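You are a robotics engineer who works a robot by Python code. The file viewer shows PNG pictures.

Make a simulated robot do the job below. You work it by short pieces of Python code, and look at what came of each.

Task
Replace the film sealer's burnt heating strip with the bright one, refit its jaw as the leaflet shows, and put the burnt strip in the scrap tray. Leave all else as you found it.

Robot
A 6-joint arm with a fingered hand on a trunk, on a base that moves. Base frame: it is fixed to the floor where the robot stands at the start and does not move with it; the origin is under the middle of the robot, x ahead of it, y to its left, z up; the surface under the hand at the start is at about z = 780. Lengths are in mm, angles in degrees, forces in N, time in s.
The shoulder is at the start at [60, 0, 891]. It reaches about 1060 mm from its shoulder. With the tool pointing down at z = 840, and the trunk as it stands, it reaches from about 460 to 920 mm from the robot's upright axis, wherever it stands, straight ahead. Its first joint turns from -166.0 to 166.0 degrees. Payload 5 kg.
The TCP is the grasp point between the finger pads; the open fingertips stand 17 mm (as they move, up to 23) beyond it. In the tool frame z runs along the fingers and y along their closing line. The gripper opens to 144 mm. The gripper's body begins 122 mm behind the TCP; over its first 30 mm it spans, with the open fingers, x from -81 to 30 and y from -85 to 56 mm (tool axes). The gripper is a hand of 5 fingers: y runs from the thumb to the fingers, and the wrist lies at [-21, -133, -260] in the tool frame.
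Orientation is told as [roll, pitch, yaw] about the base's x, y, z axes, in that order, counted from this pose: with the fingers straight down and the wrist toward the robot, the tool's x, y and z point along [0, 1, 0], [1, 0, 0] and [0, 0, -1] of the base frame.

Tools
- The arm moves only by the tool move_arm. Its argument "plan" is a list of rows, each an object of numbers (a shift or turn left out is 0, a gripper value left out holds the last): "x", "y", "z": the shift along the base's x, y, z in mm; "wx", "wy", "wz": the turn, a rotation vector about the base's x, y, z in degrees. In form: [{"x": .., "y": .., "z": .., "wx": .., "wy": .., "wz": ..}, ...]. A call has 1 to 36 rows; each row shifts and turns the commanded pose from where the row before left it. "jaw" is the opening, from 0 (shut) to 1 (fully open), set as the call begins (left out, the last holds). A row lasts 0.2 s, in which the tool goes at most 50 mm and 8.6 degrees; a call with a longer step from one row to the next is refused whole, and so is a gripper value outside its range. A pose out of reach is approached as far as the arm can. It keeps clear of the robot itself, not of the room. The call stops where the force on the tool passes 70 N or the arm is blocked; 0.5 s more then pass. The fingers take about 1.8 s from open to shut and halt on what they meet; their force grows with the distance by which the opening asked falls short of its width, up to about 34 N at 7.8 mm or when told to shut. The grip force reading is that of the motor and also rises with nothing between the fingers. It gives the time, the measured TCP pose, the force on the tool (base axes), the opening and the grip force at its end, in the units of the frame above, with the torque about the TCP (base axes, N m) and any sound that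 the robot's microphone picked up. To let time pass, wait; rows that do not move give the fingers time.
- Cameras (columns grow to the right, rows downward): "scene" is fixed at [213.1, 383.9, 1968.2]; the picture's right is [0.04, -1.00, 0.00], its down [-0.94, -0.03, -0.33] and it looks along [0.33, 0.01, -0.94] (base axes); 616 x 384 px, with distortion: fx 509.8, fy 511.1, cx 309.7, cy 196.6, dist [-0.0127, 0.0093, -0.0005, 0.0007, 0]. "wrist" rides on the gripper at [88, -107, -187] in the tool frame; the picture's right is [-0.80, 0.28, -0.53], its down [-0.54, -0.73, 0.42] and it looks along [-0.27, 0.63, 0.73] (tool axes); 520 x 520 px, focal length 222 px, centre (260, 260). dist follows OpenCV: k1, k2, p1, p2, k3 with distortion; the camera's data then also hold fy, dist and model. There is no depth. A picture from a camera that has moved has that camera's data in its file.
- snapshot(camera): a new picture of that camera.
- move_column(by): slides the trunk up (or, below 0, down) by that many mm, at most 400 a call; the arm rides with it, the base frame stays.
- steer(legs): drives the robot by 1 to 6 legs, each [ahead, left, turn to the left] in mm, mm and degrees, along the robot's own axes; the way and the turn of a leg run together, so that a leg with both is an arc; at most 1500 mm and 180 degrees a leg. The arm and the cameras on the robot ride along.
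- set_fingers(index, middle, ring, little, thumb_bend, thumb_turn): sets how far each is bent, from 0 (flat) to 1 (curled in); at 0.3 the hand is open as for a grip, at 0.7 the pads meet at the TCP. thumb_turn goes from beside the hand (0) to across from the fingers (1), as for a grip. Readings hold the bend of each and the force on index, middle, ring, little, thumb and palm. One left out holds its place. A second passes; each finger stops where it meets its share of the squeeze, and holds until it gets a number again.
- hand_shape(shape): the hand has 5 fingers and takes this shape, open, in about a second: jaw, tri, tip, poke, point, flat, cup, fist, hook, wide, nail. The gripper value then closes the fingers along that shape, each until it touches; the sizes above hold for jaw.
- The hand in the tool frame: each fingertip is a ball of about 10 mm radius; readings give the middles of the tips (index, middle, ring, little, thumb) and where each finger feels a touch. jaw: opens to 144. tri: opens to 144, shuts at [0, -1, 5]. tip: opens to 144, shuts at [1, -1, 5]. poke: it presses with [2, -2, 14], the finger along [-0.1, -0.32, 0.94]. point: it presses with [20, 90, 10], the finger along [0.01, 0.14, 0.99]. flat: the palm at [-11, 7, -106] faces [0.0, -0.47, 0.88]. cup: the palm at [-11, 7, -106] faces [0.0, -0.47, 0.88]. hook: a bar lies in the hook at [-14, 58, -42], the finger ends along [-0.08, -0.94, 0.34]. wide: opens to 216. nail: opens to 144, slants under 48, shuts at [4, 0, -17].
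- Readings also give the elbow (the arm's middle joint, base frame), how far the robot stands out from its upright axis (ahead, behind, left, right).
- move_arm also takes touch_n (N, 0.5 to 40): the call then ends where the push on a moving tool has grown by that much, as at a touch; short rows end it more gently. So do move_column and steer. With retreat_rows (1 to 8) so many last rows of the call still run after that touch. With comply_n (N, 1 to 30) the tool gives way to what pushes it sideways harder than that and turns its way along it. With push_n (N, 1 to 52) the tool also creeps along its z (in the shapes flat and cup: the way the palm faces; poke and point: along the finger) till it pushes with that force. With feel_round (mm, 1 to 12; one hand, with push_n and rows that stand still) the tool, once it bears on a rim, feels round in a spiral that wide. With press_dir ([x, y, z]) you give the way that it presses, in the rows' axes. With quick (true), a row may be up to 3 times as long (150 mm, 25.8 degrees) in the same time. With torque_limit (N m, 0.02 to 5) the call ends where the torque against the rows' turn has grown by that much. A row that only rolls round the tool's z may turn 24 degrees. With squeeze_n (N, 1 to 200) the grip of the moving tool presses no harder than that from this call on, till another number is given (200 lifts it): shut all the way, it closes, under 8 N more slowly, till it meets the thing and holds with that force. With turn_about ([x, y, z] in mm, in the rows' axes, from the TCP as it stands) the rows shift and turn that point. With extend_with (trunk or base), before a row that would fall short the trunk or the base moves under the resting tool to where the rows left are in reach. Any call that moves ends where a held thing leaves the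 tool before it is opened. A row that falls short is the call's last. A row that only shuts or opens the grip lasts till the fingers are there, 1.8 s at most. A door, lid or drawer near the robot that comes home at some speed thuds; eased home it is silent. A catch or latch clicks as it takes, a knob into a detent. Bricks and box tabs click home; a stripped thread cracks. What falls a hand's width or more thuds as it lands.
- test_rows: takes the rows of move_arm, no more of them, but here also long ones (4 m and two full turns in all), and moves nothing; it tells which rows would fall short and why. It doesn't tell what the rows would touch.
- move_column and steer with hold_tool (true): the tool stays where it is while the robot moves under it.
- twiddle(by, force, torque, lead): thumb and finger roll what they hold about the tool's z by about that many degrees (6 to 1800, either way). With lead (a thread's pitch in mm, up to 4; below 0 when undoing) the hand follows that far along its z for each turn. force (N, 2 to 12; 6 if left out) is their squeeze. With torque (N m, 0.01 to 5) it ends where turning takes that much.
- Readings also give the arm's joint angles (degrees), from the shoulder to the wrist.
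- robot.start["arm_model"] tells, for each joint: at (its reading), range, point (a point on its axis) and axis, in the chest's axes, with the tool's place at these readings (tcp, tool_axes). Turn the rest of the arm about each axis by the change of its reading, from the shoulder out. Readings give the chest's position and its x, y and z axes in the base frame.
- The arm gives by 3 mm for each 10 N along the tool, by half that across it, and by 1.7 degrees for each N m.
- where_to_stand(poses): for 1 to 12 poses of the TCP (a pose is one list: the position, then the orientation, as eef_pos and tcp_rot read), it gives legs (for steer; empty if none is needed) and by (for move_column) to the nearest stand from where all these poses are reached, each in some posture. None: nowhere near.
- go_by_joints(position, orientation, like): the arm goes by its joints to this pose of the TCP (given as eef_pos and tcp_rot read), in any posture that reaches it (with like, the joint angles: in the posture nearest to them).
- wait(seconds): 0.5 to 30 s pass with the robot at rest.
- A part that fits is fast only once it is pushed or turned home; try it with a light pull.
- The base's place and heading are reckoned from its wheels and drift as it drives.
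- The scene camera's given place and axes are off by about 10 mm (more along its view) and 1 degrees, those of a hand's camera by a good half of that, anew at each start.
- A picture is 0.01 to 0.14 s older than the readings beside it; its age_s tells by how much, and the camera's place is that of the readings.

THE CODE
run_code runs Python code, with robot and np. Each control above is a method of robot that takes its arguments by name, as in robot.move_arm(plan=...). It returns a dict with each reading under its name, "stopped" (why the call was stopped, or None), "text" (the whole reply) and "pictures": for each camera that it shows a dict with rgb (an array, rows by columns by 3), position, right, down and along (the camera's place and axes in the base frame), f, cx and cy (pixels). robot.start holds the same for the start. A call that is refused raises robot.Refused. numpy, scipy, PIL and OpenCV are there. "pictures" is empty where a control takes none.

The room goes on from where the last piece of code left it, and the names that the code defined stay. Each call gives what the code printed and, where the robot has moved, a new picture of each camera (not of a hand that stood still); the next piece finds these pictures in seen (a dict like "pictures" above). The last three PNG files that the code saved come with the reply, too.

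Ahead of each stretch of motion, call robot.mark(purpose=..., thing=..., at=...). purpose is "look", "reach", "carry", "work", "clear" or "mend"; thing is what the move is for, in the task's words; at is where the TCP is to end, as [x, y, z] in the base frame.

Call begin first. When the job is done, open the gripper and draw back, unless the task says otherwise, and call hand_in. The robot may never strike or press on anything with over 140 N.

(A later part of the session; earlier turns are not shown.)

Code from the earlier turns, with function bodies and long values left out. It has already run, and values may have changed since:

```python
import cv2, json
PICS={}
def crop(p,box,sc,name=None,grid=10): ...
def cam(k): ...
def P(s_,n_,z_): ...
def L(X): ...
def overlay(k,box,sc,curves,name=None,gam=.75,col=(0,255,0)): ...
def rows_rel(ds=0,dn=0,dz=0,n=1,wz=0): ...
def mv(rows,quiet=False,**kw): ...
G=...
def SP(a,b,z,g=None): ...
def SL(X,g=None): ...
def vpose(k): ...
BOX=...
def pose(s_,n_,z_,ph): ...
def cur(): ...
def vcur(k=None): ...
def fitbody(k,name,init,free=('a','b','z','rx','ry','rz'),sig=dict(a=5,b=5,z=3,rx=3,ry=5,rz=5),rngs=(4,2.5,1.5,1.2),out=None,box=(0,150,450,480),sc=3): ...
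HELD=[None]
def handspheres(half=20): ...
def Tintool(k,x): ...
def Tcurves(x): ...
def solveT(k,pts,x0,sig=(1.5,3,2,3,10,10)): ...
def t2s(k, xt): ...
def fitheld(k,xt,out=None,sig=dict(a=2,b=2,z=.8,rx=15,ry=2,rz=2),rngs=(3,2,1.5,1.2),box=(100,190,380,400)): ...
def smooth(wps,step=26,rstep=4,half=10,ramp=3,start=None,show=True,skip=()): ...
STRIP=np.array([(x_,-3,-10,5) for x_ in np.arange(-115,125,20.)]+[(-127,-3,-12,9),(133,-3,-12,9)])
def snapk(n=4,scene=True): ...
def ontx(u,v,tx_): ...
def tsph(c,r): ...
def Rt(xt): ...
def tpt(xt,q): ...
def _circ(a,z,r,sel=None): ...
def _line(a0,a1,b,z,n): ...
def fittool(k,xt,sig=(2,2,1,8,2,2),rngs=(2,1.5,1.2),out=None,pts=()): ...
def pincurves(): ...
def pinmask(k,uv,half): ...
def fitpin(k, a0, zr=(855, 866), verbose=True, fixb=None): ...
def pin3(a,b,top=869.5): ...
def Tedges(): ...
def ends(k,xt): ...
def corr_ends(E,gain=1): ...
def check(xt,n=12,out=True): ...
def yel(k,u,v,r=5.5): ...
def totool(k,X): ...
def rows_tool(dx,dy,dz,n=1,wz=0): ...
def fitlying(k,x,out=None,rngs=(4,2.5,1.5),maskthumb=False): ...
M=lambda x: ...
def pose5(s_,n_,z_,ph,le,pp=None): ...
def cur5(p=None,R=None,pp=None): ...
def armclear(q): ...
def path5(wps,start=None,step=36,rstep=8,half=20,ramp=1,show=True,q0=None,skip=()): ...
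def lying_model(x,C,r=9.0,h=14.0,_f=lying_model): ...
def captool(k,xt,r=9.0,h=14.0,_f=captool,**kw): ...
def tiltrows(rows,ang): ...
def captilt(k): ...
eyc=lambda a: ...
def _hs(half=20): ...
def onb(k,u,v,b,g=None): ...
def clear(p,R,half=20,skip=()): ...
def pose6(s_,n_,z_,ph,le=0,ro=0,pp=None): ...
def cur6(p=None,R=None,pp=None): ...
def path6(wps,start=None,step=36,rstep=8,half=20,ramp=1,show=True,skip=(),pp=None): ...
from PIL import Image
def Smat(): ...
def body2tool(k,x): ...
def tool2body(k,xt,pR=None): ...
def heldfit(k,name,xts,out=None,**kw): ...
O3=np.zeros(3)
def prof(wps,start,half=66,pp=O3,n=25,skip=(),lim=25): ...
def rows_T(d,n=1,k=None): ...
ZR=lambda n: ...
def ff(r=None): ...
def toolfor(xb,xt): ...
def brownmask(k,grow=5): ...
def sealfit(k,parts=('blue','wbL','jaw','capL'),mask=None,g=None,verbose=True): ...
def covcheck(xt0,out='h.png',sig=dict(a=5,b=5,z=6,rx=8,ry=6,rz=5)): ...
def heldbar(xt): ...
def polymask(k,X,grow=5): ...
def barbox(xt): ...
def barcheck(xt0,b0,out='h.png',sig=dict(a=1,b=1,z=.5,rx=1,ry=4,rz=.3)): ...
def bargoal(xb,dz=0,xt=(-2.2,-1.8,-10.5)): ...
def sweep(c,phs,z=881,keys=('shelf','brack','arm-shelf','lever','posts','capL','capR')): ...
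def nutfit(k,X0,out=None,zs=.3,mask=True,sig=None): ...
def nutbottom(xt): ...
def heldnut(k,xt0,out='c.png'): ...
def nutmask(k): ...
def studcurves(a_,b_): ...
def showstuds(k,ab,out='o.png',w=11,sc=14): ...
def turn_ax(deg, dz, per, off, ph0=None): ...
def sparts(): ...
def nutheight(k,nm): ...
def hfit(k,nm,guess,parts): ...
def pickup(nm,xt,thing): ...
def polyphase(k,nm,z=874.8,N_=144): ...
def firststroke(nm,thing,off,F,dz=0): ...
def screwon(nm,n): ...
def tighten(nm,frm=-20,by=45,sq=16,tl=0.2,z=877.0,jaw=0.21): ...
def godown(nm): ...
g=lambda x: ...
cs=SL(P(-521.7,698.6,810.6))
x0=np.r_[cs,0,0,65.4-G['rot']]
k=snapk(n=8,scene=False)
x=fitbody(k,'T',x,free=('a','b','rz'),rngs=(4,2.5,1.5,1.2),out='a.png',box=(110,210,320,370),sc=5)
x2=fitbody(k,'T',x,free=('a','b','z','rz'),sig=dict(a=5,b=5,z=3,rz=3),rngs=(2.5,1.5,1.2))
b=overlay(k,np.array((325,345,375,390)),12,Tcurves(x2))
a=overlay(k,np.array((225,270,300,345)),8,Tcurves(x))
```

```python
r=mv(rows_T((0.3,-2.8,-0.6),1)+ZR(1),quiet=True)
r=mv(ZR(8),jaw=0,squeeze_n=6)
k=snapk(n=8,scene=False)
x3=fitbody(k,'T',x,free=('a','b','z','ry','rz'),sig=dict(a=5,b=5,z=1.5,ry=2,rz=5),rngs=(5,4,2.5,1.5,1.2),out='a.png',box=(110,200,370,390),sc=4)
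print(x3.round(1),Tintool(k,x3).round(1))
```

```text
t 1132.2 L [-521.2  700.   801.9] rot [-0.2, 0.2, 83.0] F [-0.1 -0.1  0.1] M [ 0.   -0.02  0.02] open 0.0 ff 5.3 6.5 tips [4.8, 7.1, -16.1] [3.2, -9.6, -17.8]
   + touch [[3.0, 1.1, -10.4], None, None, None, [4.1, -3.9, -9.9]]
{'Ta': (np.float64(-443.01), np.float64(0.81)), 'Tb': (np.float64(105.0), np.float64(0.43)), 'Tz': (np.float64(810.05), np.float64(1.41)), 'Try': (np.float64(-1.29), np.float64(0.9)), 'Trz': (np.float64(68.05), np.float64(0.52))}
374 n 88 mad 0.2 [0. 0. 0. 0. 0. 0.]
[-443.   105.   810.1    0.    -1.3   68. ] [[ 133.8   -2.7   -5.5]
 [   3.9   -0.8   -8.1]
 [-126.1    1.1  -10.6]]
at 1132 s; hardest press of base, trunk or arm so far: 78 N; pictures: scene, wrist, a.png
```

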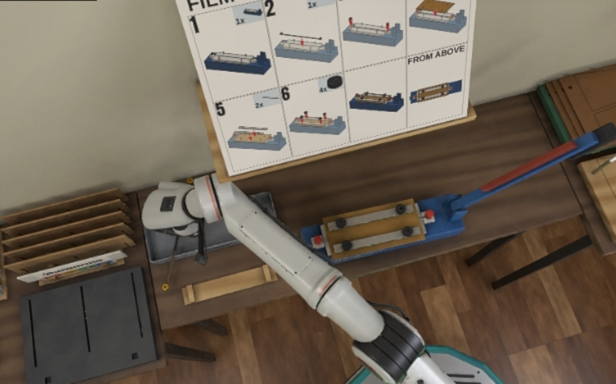

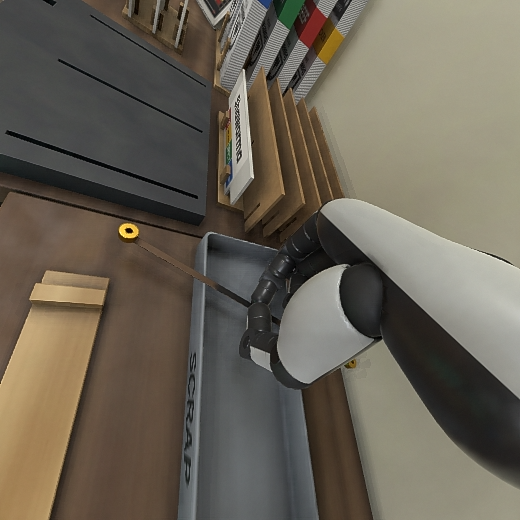

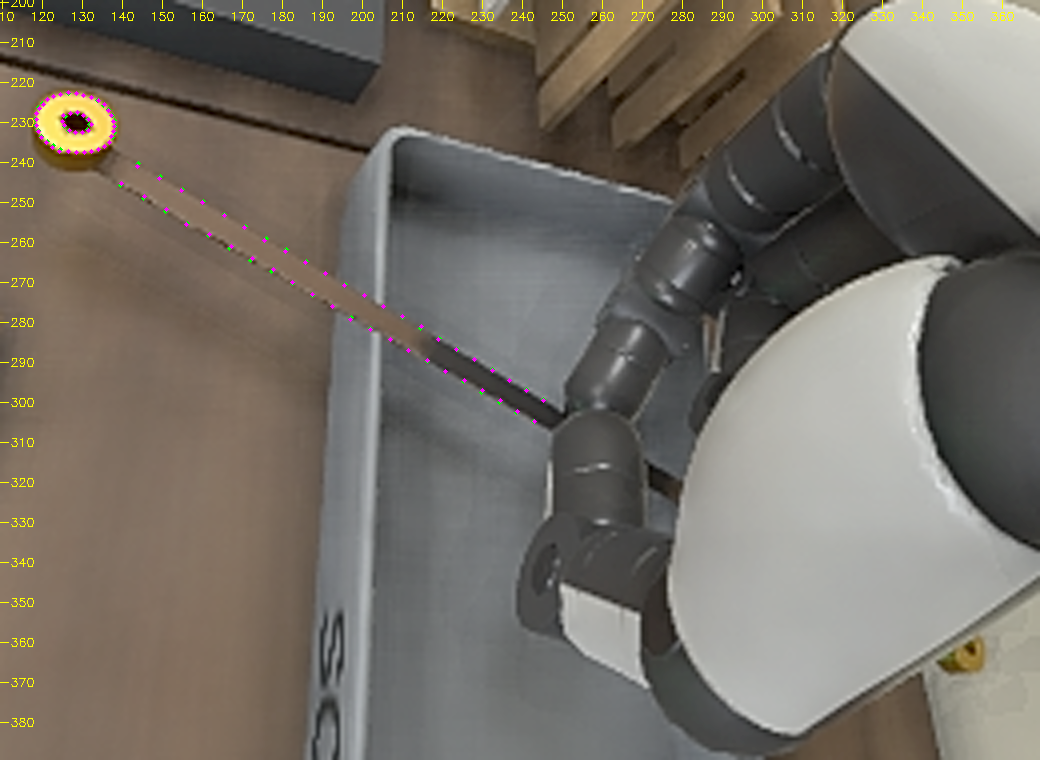

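```python
BOX.pop('burnt',None);HELD[0]=STRIP
robot.mark(purpose='carry',thing='burnt strip into the scrap tray',at=list(map(float,P(-441,696,777))))
wps=[(-521,699.5,812,65.3),(-512,698,820,57),(-478,696.5,821,30),(-441,696.3,815,-0.5)]
rows=rows_rel(0,0,3)+smooth(wps,step=20,rstep=4,half=8,ramp=2,start=cur()+[0,0,3,0])
r=mv(rows)
k=snapk(n=8,scene=True);print(cur6(pp=O3))
xh,xt=heldfit(k,'T',[(3.9,-1.4,-9.5,0,0,0.8),(3.9,-1.4,-9.5,0,2,0.8),(3.9,-1.4,-9.5,0,-2,0.8)],out='a.png',box=(110,200,370,390),sc=4,free=('a','b','z','ry','rz'),sig=dict(a=3,b=1,z=1,ry=6,rz=5))
print(Tintool(k,xh).round(1))
```

```text
19 rows; clearance {'shelf': 36, 'wall': 17, 'trayN': 1, 'trayF': 0, 'trayR': 18, 'left': 25, 'rack': 23, 'holder': 2, 'table': 28}
t 1136.6 L [-441.3  695.1  815.8] rot [-0.2, 0.0, 17.6] F [-0.7 -1.2 -1.3] M [-0.03  0.01 -0.01] open 0.0 ff 5.1 7.3 tips [4.8, 7.1, -16.1] [3.2, -9.6, -17.8]
   + touch [[3.4, 1.1, -9.9], None, None, None, [4.2, -4.4, -10.1]]
[-4.41312092e+02  6.95075310e+02  8.15800000e+02 -1.48799022e-01
  2.00000000e-01  0.00000000e+00]
    [-3.6560e+02  1.0393e+02  8.2315e+02  9.0000e-02 -4.0400e+00 -1.4200e+00] score 17.9 60
    [-3.6519e+02  1.0422e+02  8.2330e+02  7.0000e-02  1.9000e-01 -6.2000e-01] score 18.8 58
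    [-3.6352e+02  1.0510e+02  8.2370e+02  1.0000e-01 -3.9000e-01  3.3900e+00] score 62.7 88
in tool [ 2.99 -1.51 -9.26 -0.02 -0.24 -1.71]
[[ 132.9   -5.4   -8.7]
 [   3.    -1.5   -9.3]
 [-127.     2.4   -9.8]]
at 1137 s; hardest press of base, trunk or arm so far: 78 N; pictures: scene, wrist, a.png
```

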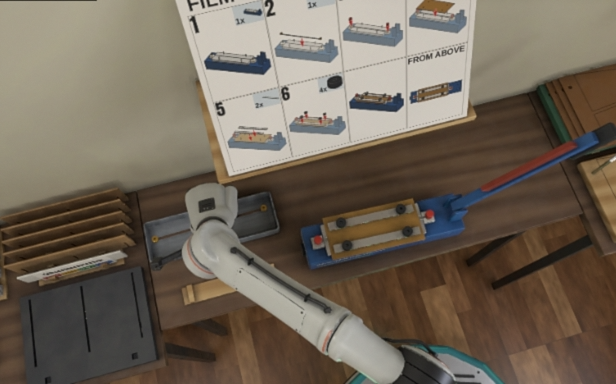

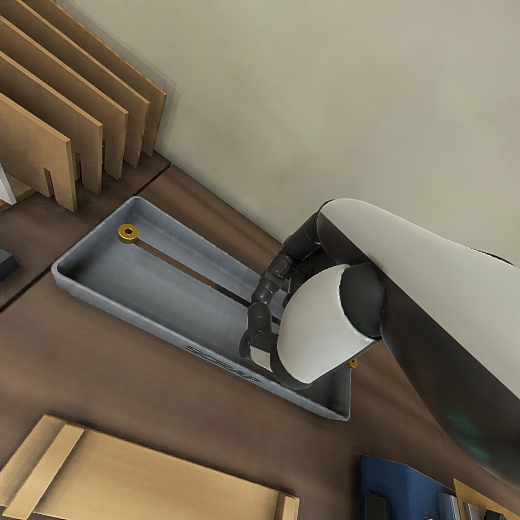

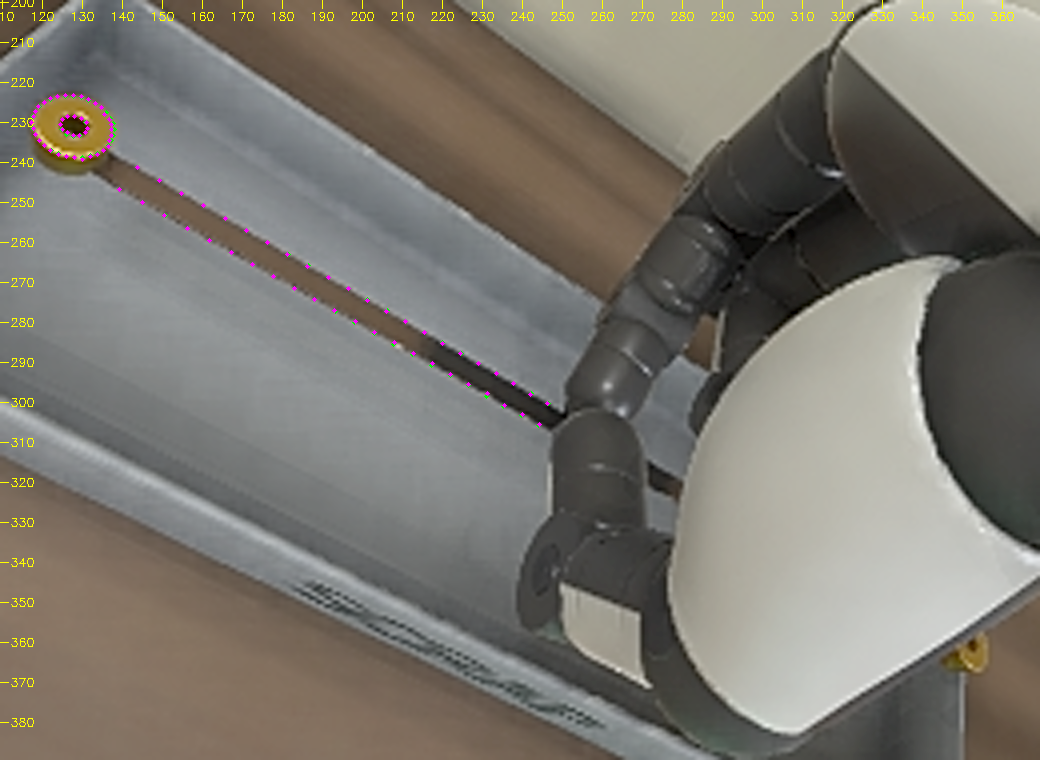

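```python
HELD[0]=None
for z in (795,792,789,786,783,780,777):
    print(z,[(n_,)+tuple(round(min(clear(*pose(-441,n_,z,0),h)[q] for q in('trayN','trayF')),1) for h in(8,15)) for n_ in (693,696,699,702)])
ks='S'+k
S_=handspheres(8);p,R=vpose(k);pc_=cam(k)
cur_=[]
for q in S_[:9]:
    c_=p+R@q[:3];d=c_-pc_['position'];d/=np.linalg.norm(d);u=np.cross(d,[0,0,1]);u/=np.linalg.norm(u);v=np.cross(d,u);t=np.linspace(0,2*np.pi,30)[:,None]
    cur_.append(c_+q[3]*(np.cos(t)*u+np.sin(t)*v))
trayc=[np.array([P(*q) for q in [(-598,646,z),(-291,646,z),(-291,744,z),(-598,744,z),(-598,646,z)]]) for z in (810.5,)]
trayc.append(np.array([P(*q) for q in [(-595,649,783),(-294,649,783),(-294,741,783),(-595,741,783),(-595,649,783)]]))
overlay(k,np.array((40,180,370,440)),3,cur_+trayc,'a.png')
overlay(ks,np.array((130,175,300,285)),6,Tcurves(xh)+trayc,'b.png');
```

```text
795 [(693, np.float64(0.6), np.float64(-2.3)), (696, np.float64(2.6), np.float64(-1.5)), (699, np.float64(4.5), np.float64(0.0)), (702, np.float64(2.6), np.float64(0.5))]
792 [(693, np.float64(-1.6), np.float64(-5.3)), (696, np.float64(0.7), np.float64(-4.1)), (699, np.float64(2.5), np.float64(-2.3)), (702, np.float64(0.3), np.float64(-2.5))]
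789 [(693, np.float64(-3.5), np.float64(-8.2)), (696, np.float64(-0.8), np.float64(-6.6)), (699, np.float64(1.0), np.float64(-4.6)), (702, np.float64(-1.7), np.float64(-5.5))]
786 [(693, np.float64(-4.7), np.float64(-10.8)), (696, np.float64(-1.8), np.float64(-8.4)), (699, np.float64(0.1), np.float64(-6.6)), (702, np.float64(-2.8), np.float64(-8.5))]
783 [(693, np.float64(-5.0), np.float64(-12.0)), (696, np.float64(-2.0), np.float64(-9.0)), (699, np.float64(-2.5), np.float64(-7.0)), (702, np.float64(-3.0), np.float64(-10.0))]
780 [(693, np.float64(-5.0), np.float64(-12.0)), (696, np.float64(-4.6), np.float64(-9.0)), (699, np.float64(-5.5), np.float64(-7.0)), (702, np.float64(-5.5), np.float64(-10.0))]
777 [(693, np.float64(-5.0), np.float64(-12.0)), (696, np.float64(-6.6), np.float64(-9.0)), (699, np.float64(-8.5), np.float64(-8.2)), (702, np.float64(-8.5), np.float64(-10.0))]
at 1137 s; hardest press of base, trunk or arm so far: 78 N; pictures: a.png, b.png
```

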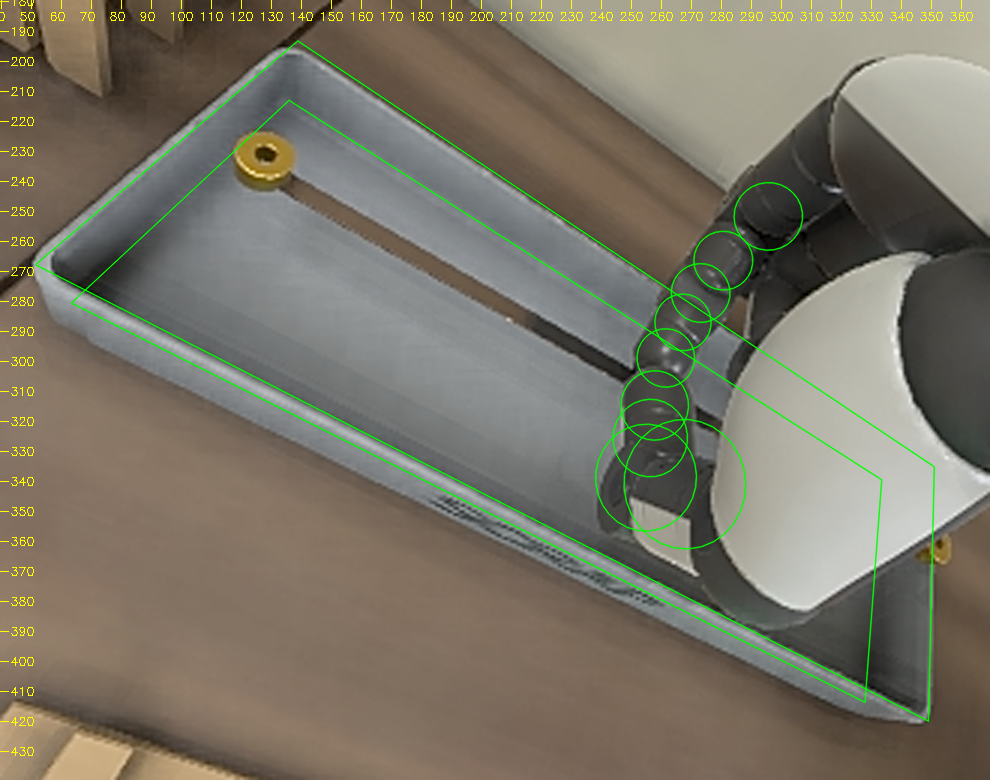

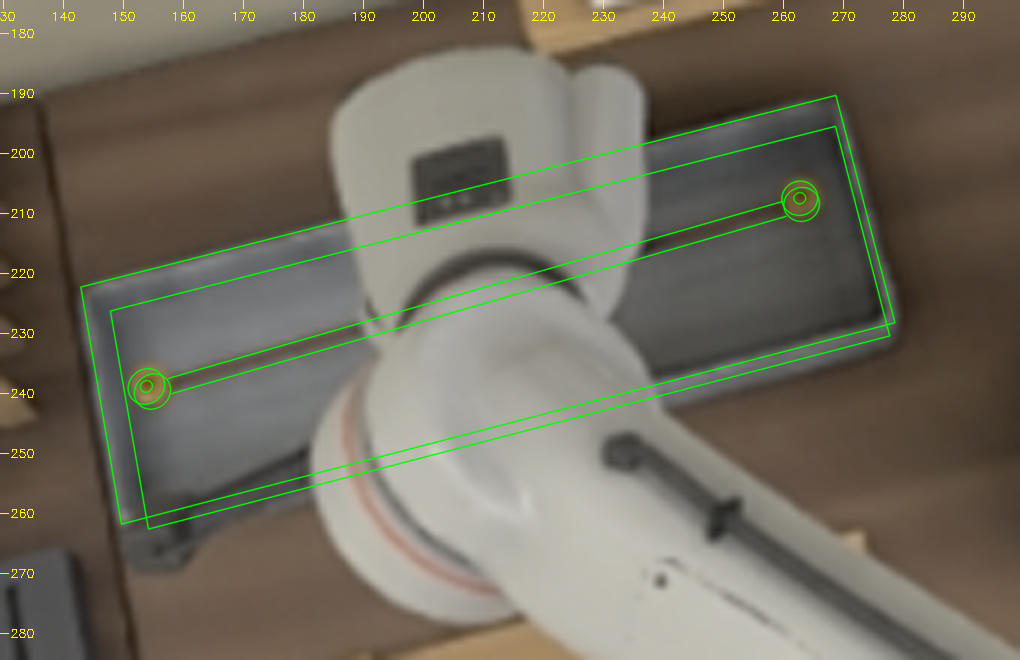

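```python
robot.mark(purpose='carry',thing='burnt strip into the scrap tray',at=list(map(float,P(-441.5,699.5,792.5))))
e=np.array([-441.5,699.5,792.5])-(cur6(pp=O3)[:3]*.5+vcur()[:3]*.5);print(e,vcur())
r=mv(rows_rel(e[0]*.6,e[1]*.6,-6)+rows_rel(e[0]*.4,e[1]*.4,-6)+rows_rel(0,0,(e[2]+12)/2)*2,touch_n=4)
k=snapk(n=8,scene=True)
S_=handspheres(8);p,R=vpose(k);print(vcur())
a=crop(PICS[k],(40,180,370,440),3,'a.png')
```

```text
[  0.0812663    3.94514202 -22.62601101] [-4.41850440e+02  6.96034406e+02  8.14452022e+02 -3.07425707e-01]
t 1138.0 L [-441.5  699.3  792.5] rot [-0.2, 0.0, 17.6] F [-0.7  0.1  0.1] M [-0.    0.03  0.01] open 0.0 ff 5.2 7.3 tips [4.8, 7.1, -16.1] [3.2, -9.6, -17.8]
   + touch [[2.2, 1.2, -10.2], None, None, None, [4.8, -4.3, -9.9]]
[-4.42570344e+02  7.00912878e+02  7.92575704e+02 -9.70949229e-02]
at 1138 s; hardest press of base, trunk or arm so far: 78 N; pictures: scene, wrist, a.png
```

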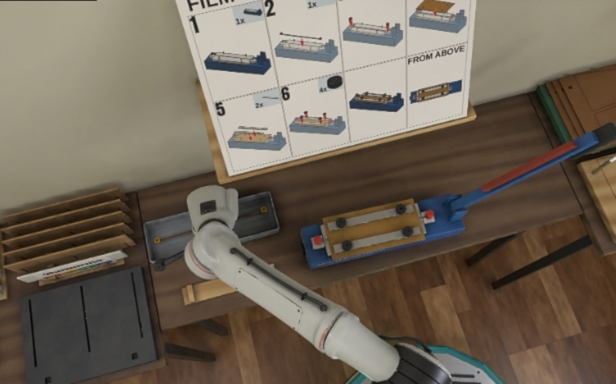

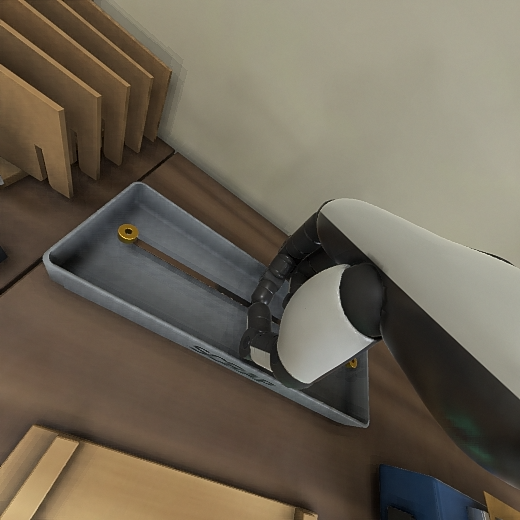

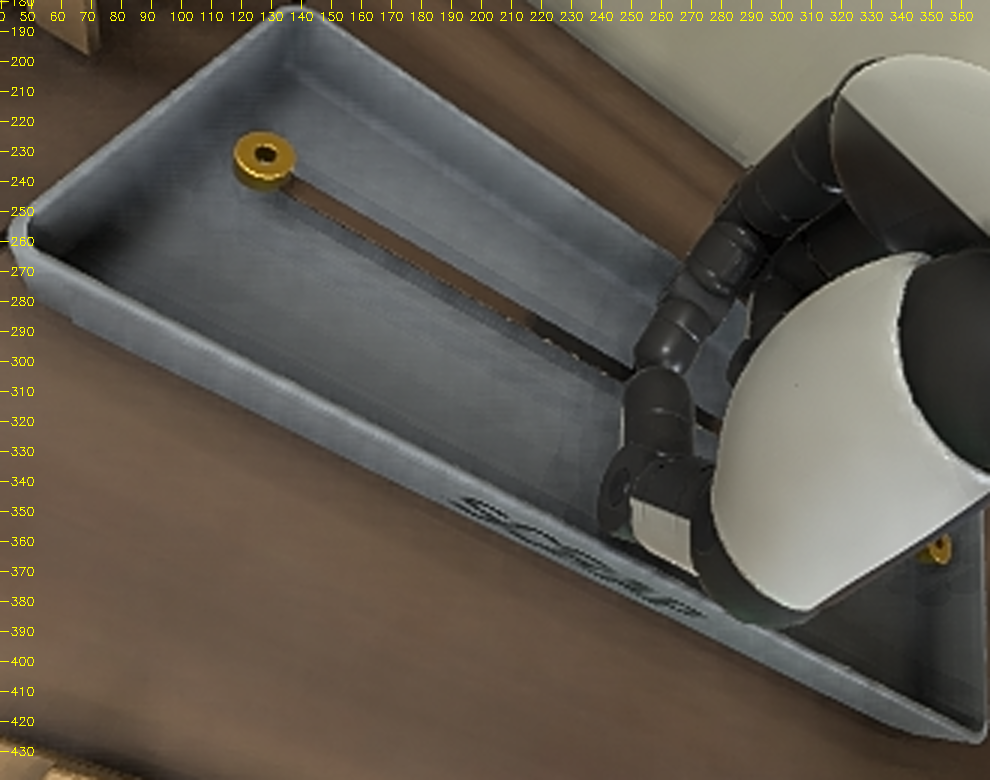

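```python
robot.mark(purpose='clear',thing='burnt strip',at=list(map(float,P(-441.5,699.5,792.5))))
r=mv(ZR(2),jaw=0.07)
k=snapk(n=8,scene=True)
a=crop(PICS[k],(40,180,370,440),3,'a.png')
```

```text
t 1139.5 L [-444.   699.7  795.7] rot [-0.1, -0.1, 17.6] F [ 0.2 -1.   2.6] M [ 0.02 -0.02  0.  ] open 12.2 ff 5.8 2.3 tips [3.1, 16.1, -15.4] [2.6, -18.6, -17.5]
   + touch [[-0.9, 45.9, -23.1], None, None, None, [-0.8, -48.2, -14.8]]
at 1139 s; hardest press of base, trunk or arm so far: 78 N; pictures: scene, wrist, a.png
```

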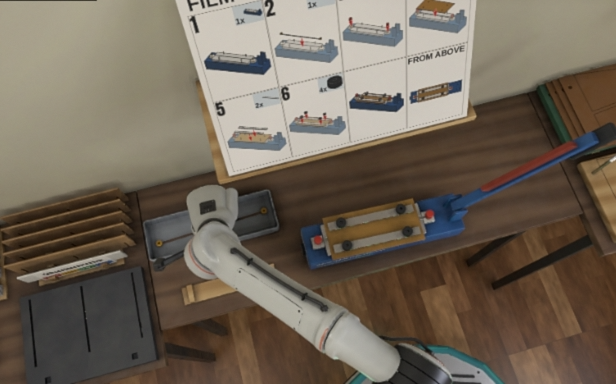

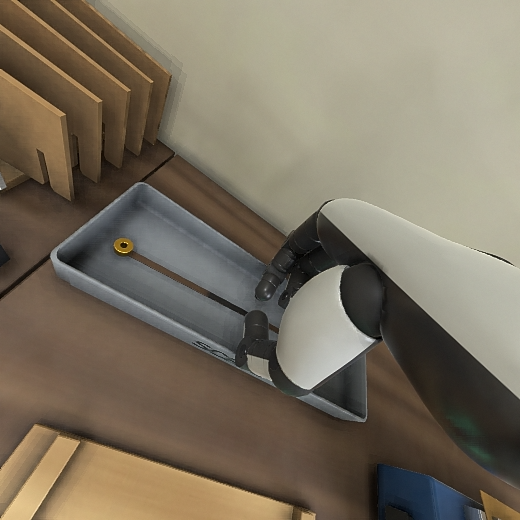

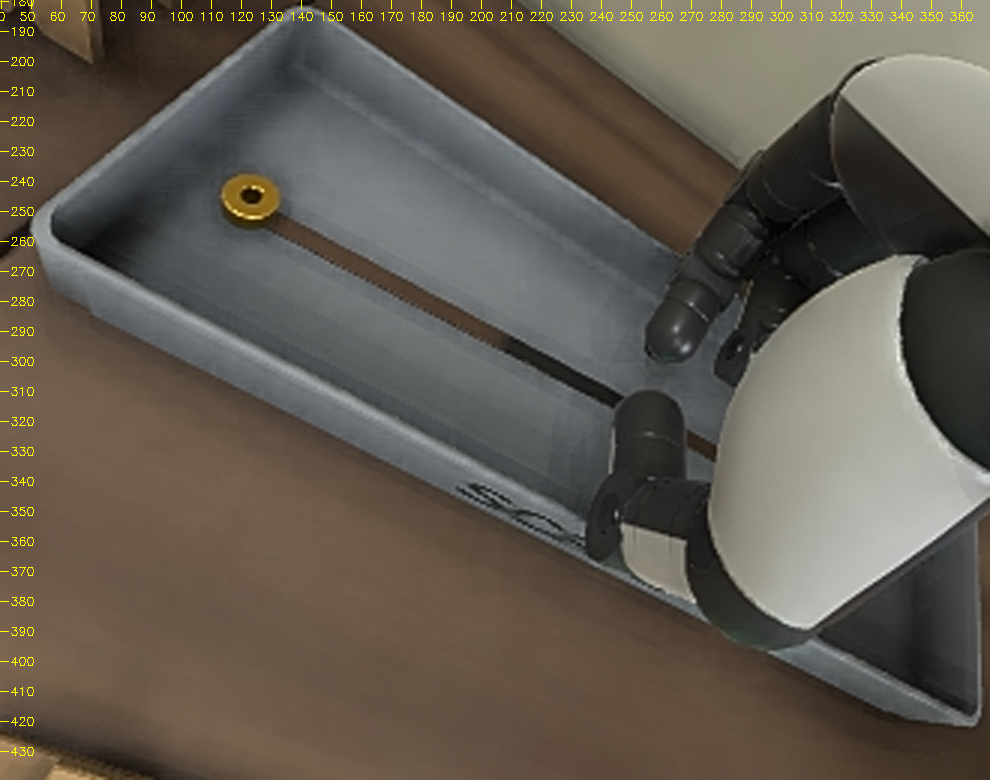

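```python
robot.mark(purpose='clear',thing='scrap tray',at=list(map(float,P(-442,699,822))))
r=mv(ZR(2)+rows_rel(0,0,5)+rows_rel(0,0,10)+rows_rel(0,0,14),jaw=0.02)
k=snapk(n=8,scene=True)
overlay(k,np.array((40,180,370,440)),3,trayc,'a.png')
overlay('S'+k,np.array((130,175,300,285)),6,trayc,'b.png');
```

```text
t 1140.5 L [-442.8  698.8  794.6] rot [-0.2, 0.0, 17.6] F [-0.  -0.1 -0.8] M [-0.02 -0.02  0.01] open 2.9 ff 0.1 0.1 tips [4.9, 11.0, -17.1] [4.7, -10.4, -19.2]
   STOP stopped in row 3: the held thing left the tool; the commanded pose is now the measured one
at 1141 s; hardest press of base, trunk or arm so far: 78 N; pictures: scene, wrist, a.png, b.png
```

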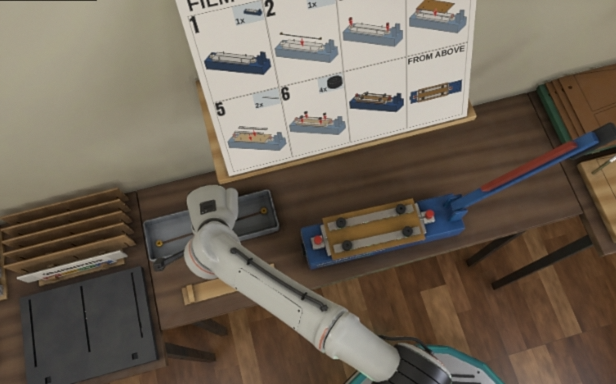

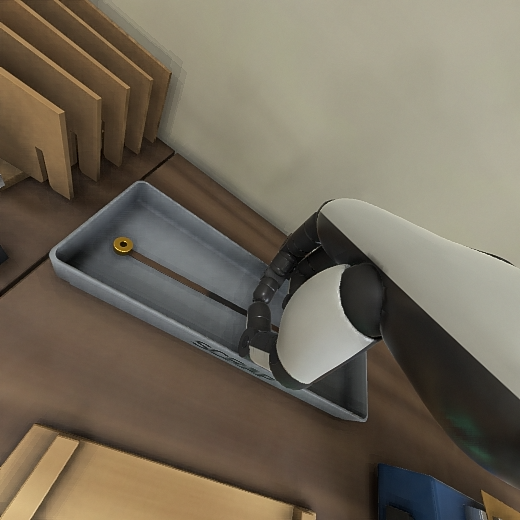

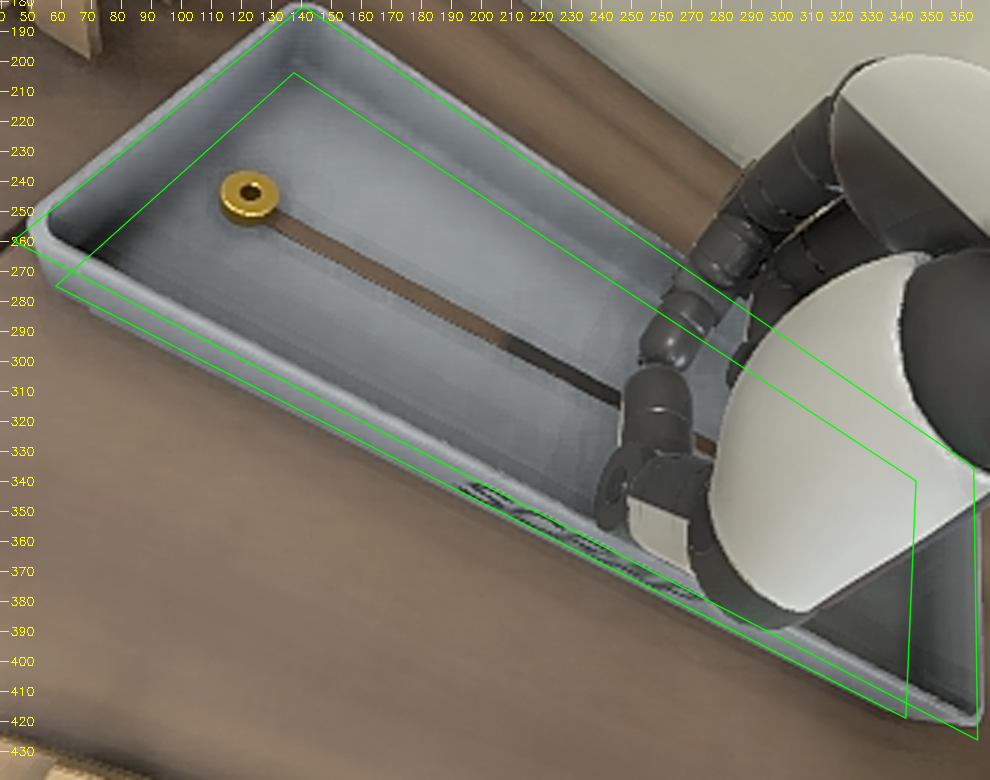

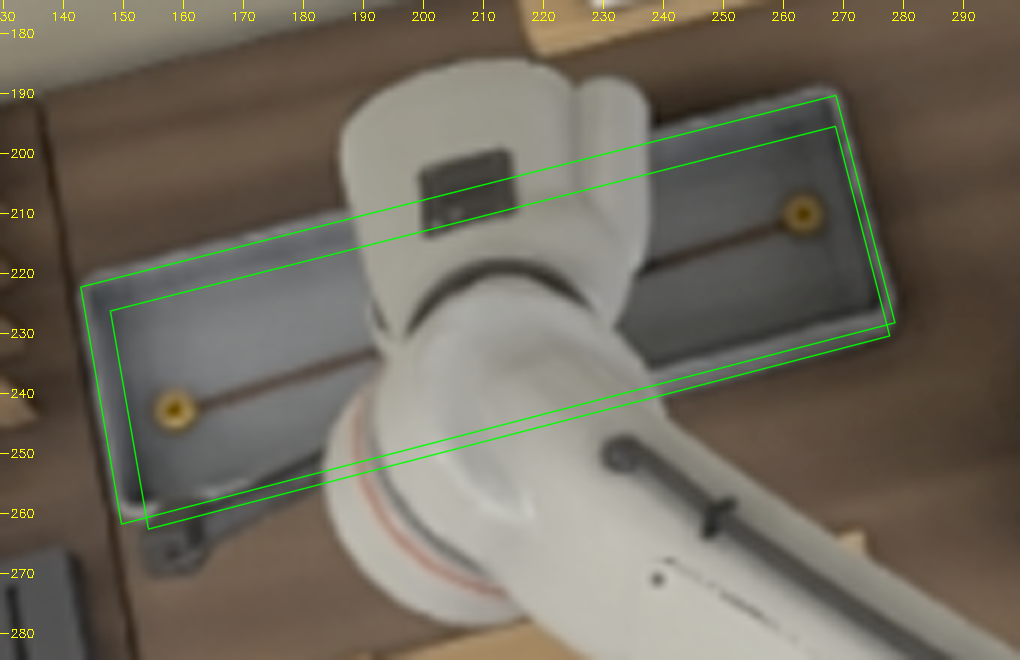

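```python
robot.mark(purpose='clear',thing='scrap tray',at=list(map(float,P(-410,520,935))))
rows=smooth([(-442,700,815,0),(-441,692,838,0),(-428,620,880,0),(-410,520,935,0)],step=34,half=12,ramp=2)
z=np.cumsum([q['z'] for q in rows])+cur()[2];print(z.round());i=int(np.argmax(z>835))+1
print(robot.test_rows(plan=rows)['text'])
r=mv(rows[:i]);assert not r['stopped']
r=mv(rows[i:]+ZR(2),jaw=1)
k=snapk(n=12,scene=True)
crop(PICS['S'+k],(130,150,480,300),3,'a.png',grid=0)
crop(PICS['S'+k],(290,185,470,280),6,'b.png',grid=0)
crop(PICS['S'+k],(180,0,480,180),4,'c.png',grid=0);
```

```text
10 rows; clearance {'trayN': 1, 'trayF': 2, 'table': 21}
[805. 825. 850. 864. 877. 891. 906. 921. 930. 935.]
every row is in reach
fingertips at the last pose, as now bent (base frame): [[382.0, 555.0, 952.0], [372.0, 534.0, 1013.0], [376.0, 511.0, 1024.0], [381.0, 495.0, 1032.0], [363.0, 548.0, 954.0]]
t 1141.6 L [-441.1  681.4  848.9] rot [-0.2, -0.1, 17.6] F [-1.2 -0.6 -1.2] M [-0.03 -0.04  0.04] open 3.9 ff 0.0 0.0 tips [5.9, 11.6, -15.8] [3.4, -13.9, -17.7]
t 1143.8 L [-409.7  521.7  934.5] rot [-0.2, 0.0, 17.6] F [ 0.2 -0.3 -0.2] M [-0.02 -0.02  0.01] open 137.7 ff 0.0 0.0 tips [1.0, 82.4, 4.3] [-0.2, -82.5, 2.7]
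at 1148 s; hardest press of base, trunk or arm so far: 78 N; pictures: scene, wrist, a.png, b.png, c.png
```

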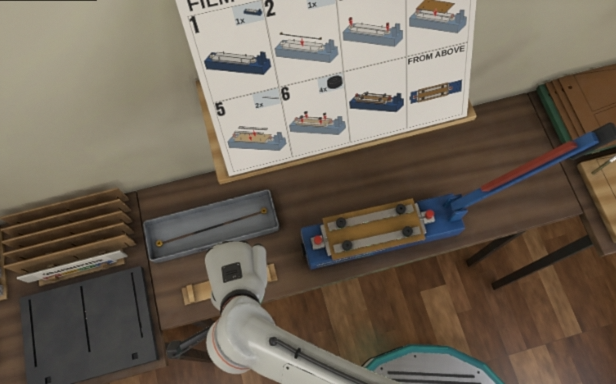

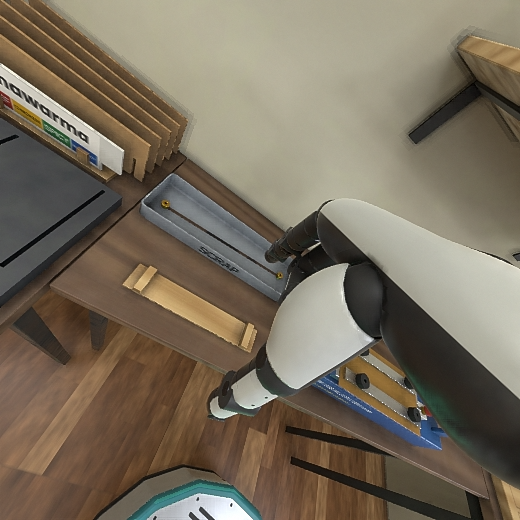

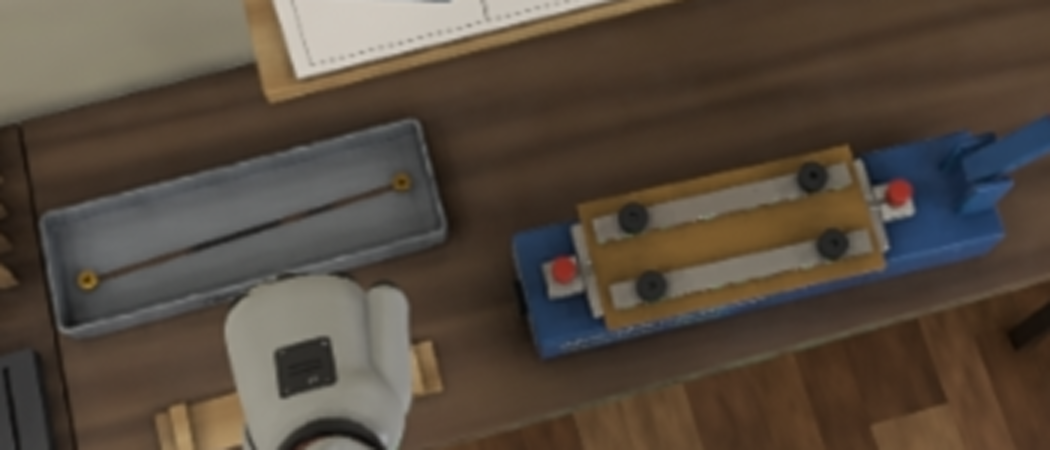

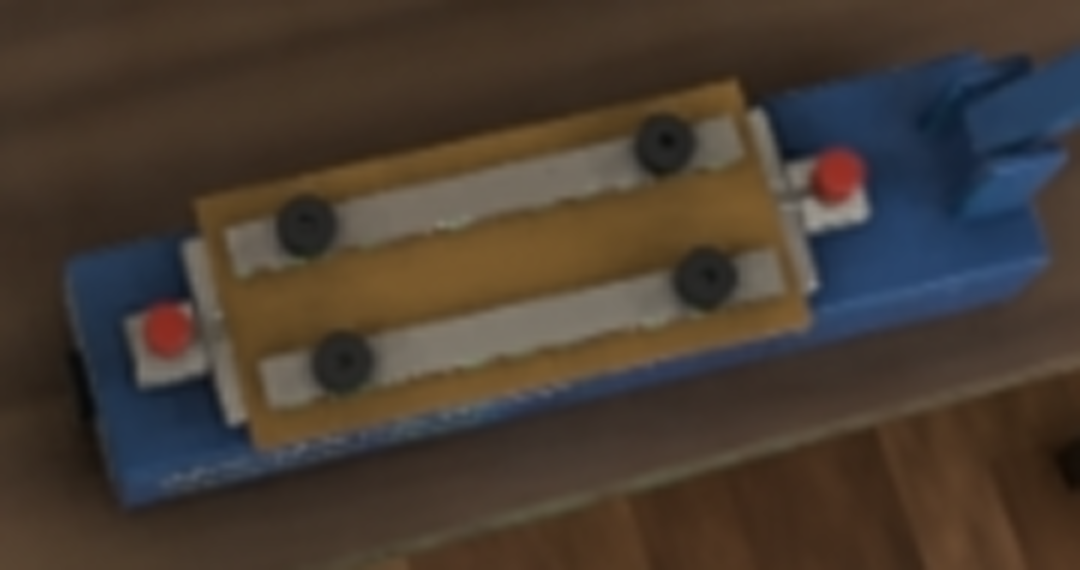

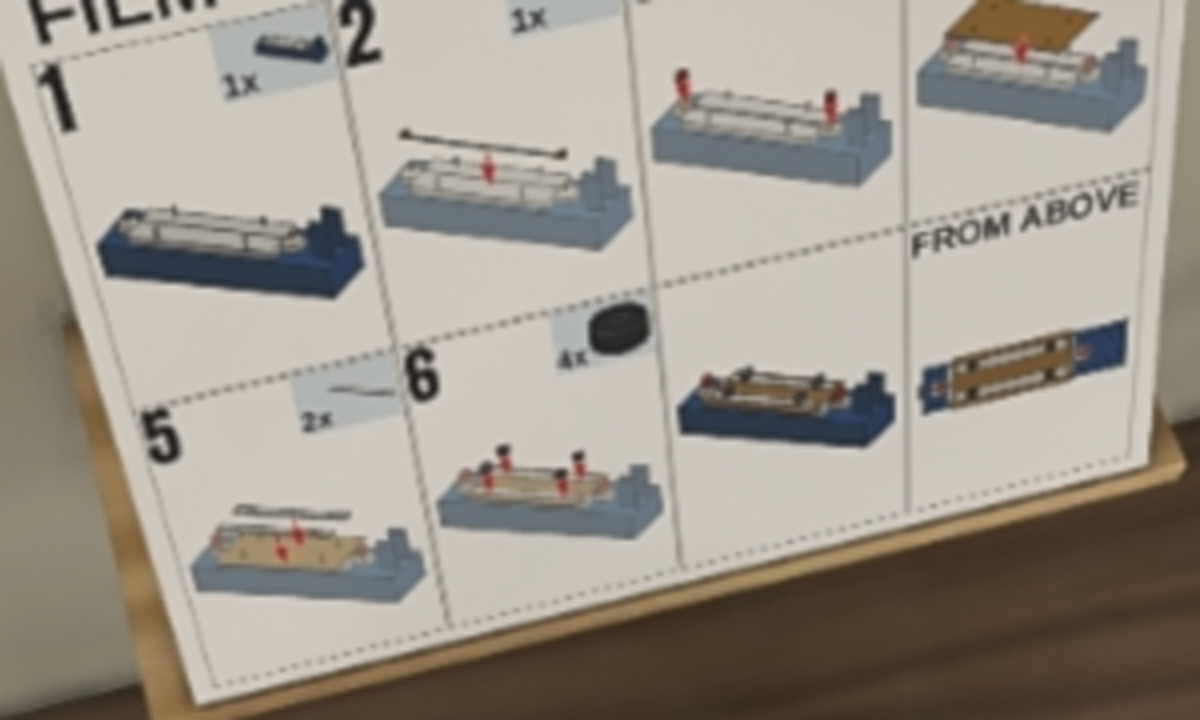

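```python
a=robot.start['pictures']['scene']['rgb'];b=PICS['S'+k]['rgb']
d=np.clip(np.abs(a.astype(int)-b.astype(int))*3,0,255).astype(np.uint8)
Image.fromarray(cv2.resize(np.vstack([a,b.astype(np.uint8)]),None,fx=1.7,fy=1.7,interpolation=cv2.INTER_CUBIC)).save('a.png')
Image.fromarray(cv2.resize(d,None,fx=1.7,fy=1.7)).save('b.png')
```

```text
at 1148 s; hardest press of base, trunk or arm so far: 78 N; pictures: a.png, b.png
```

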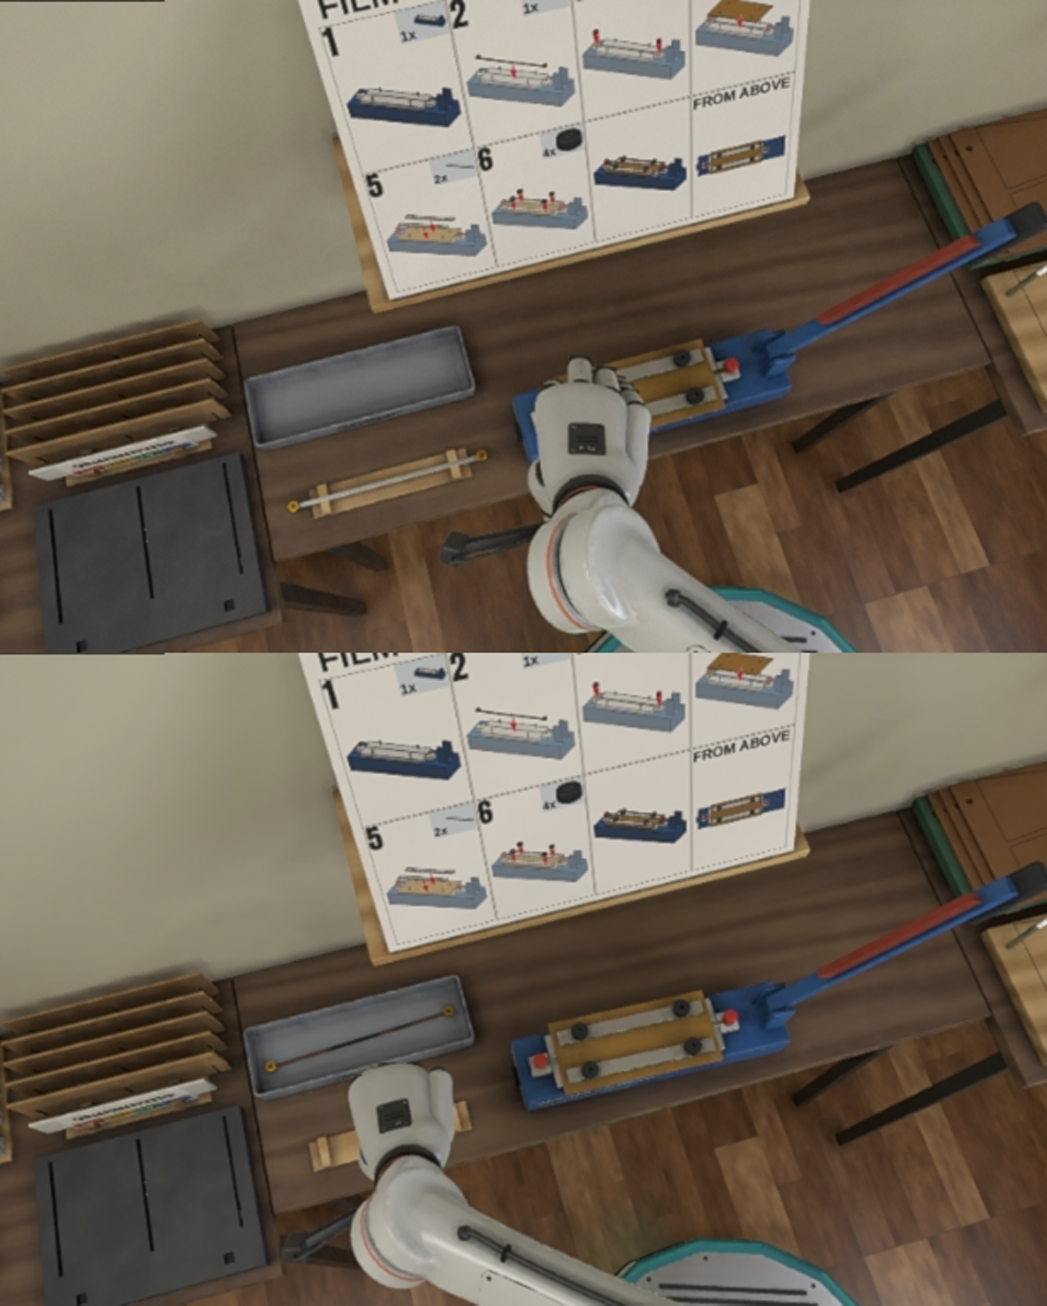

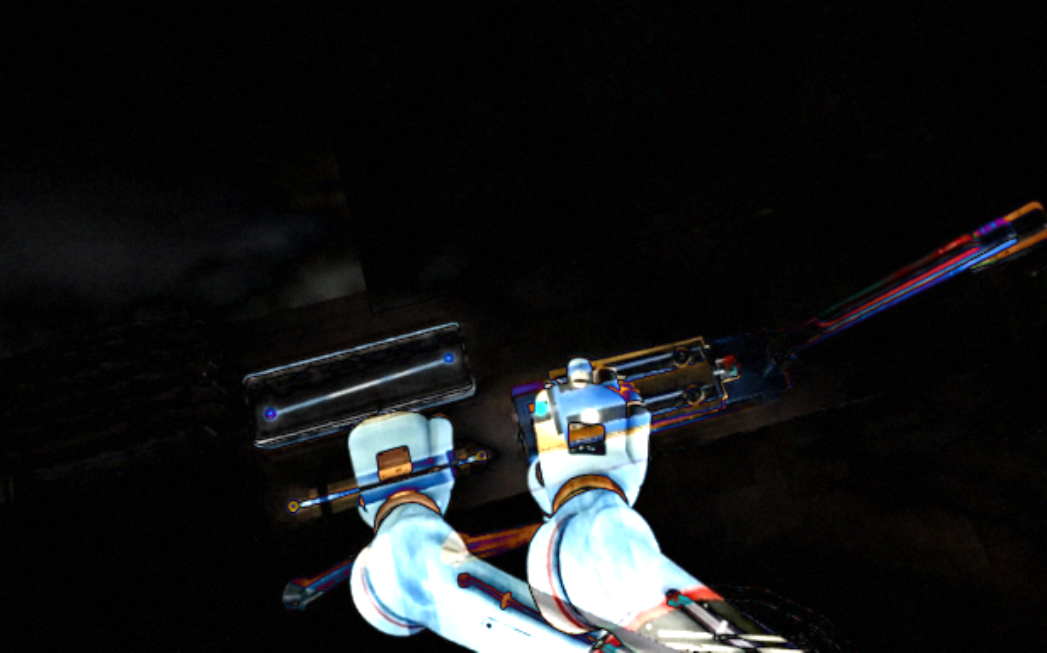

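Request:
hand_in()

```text
Handed in.
```

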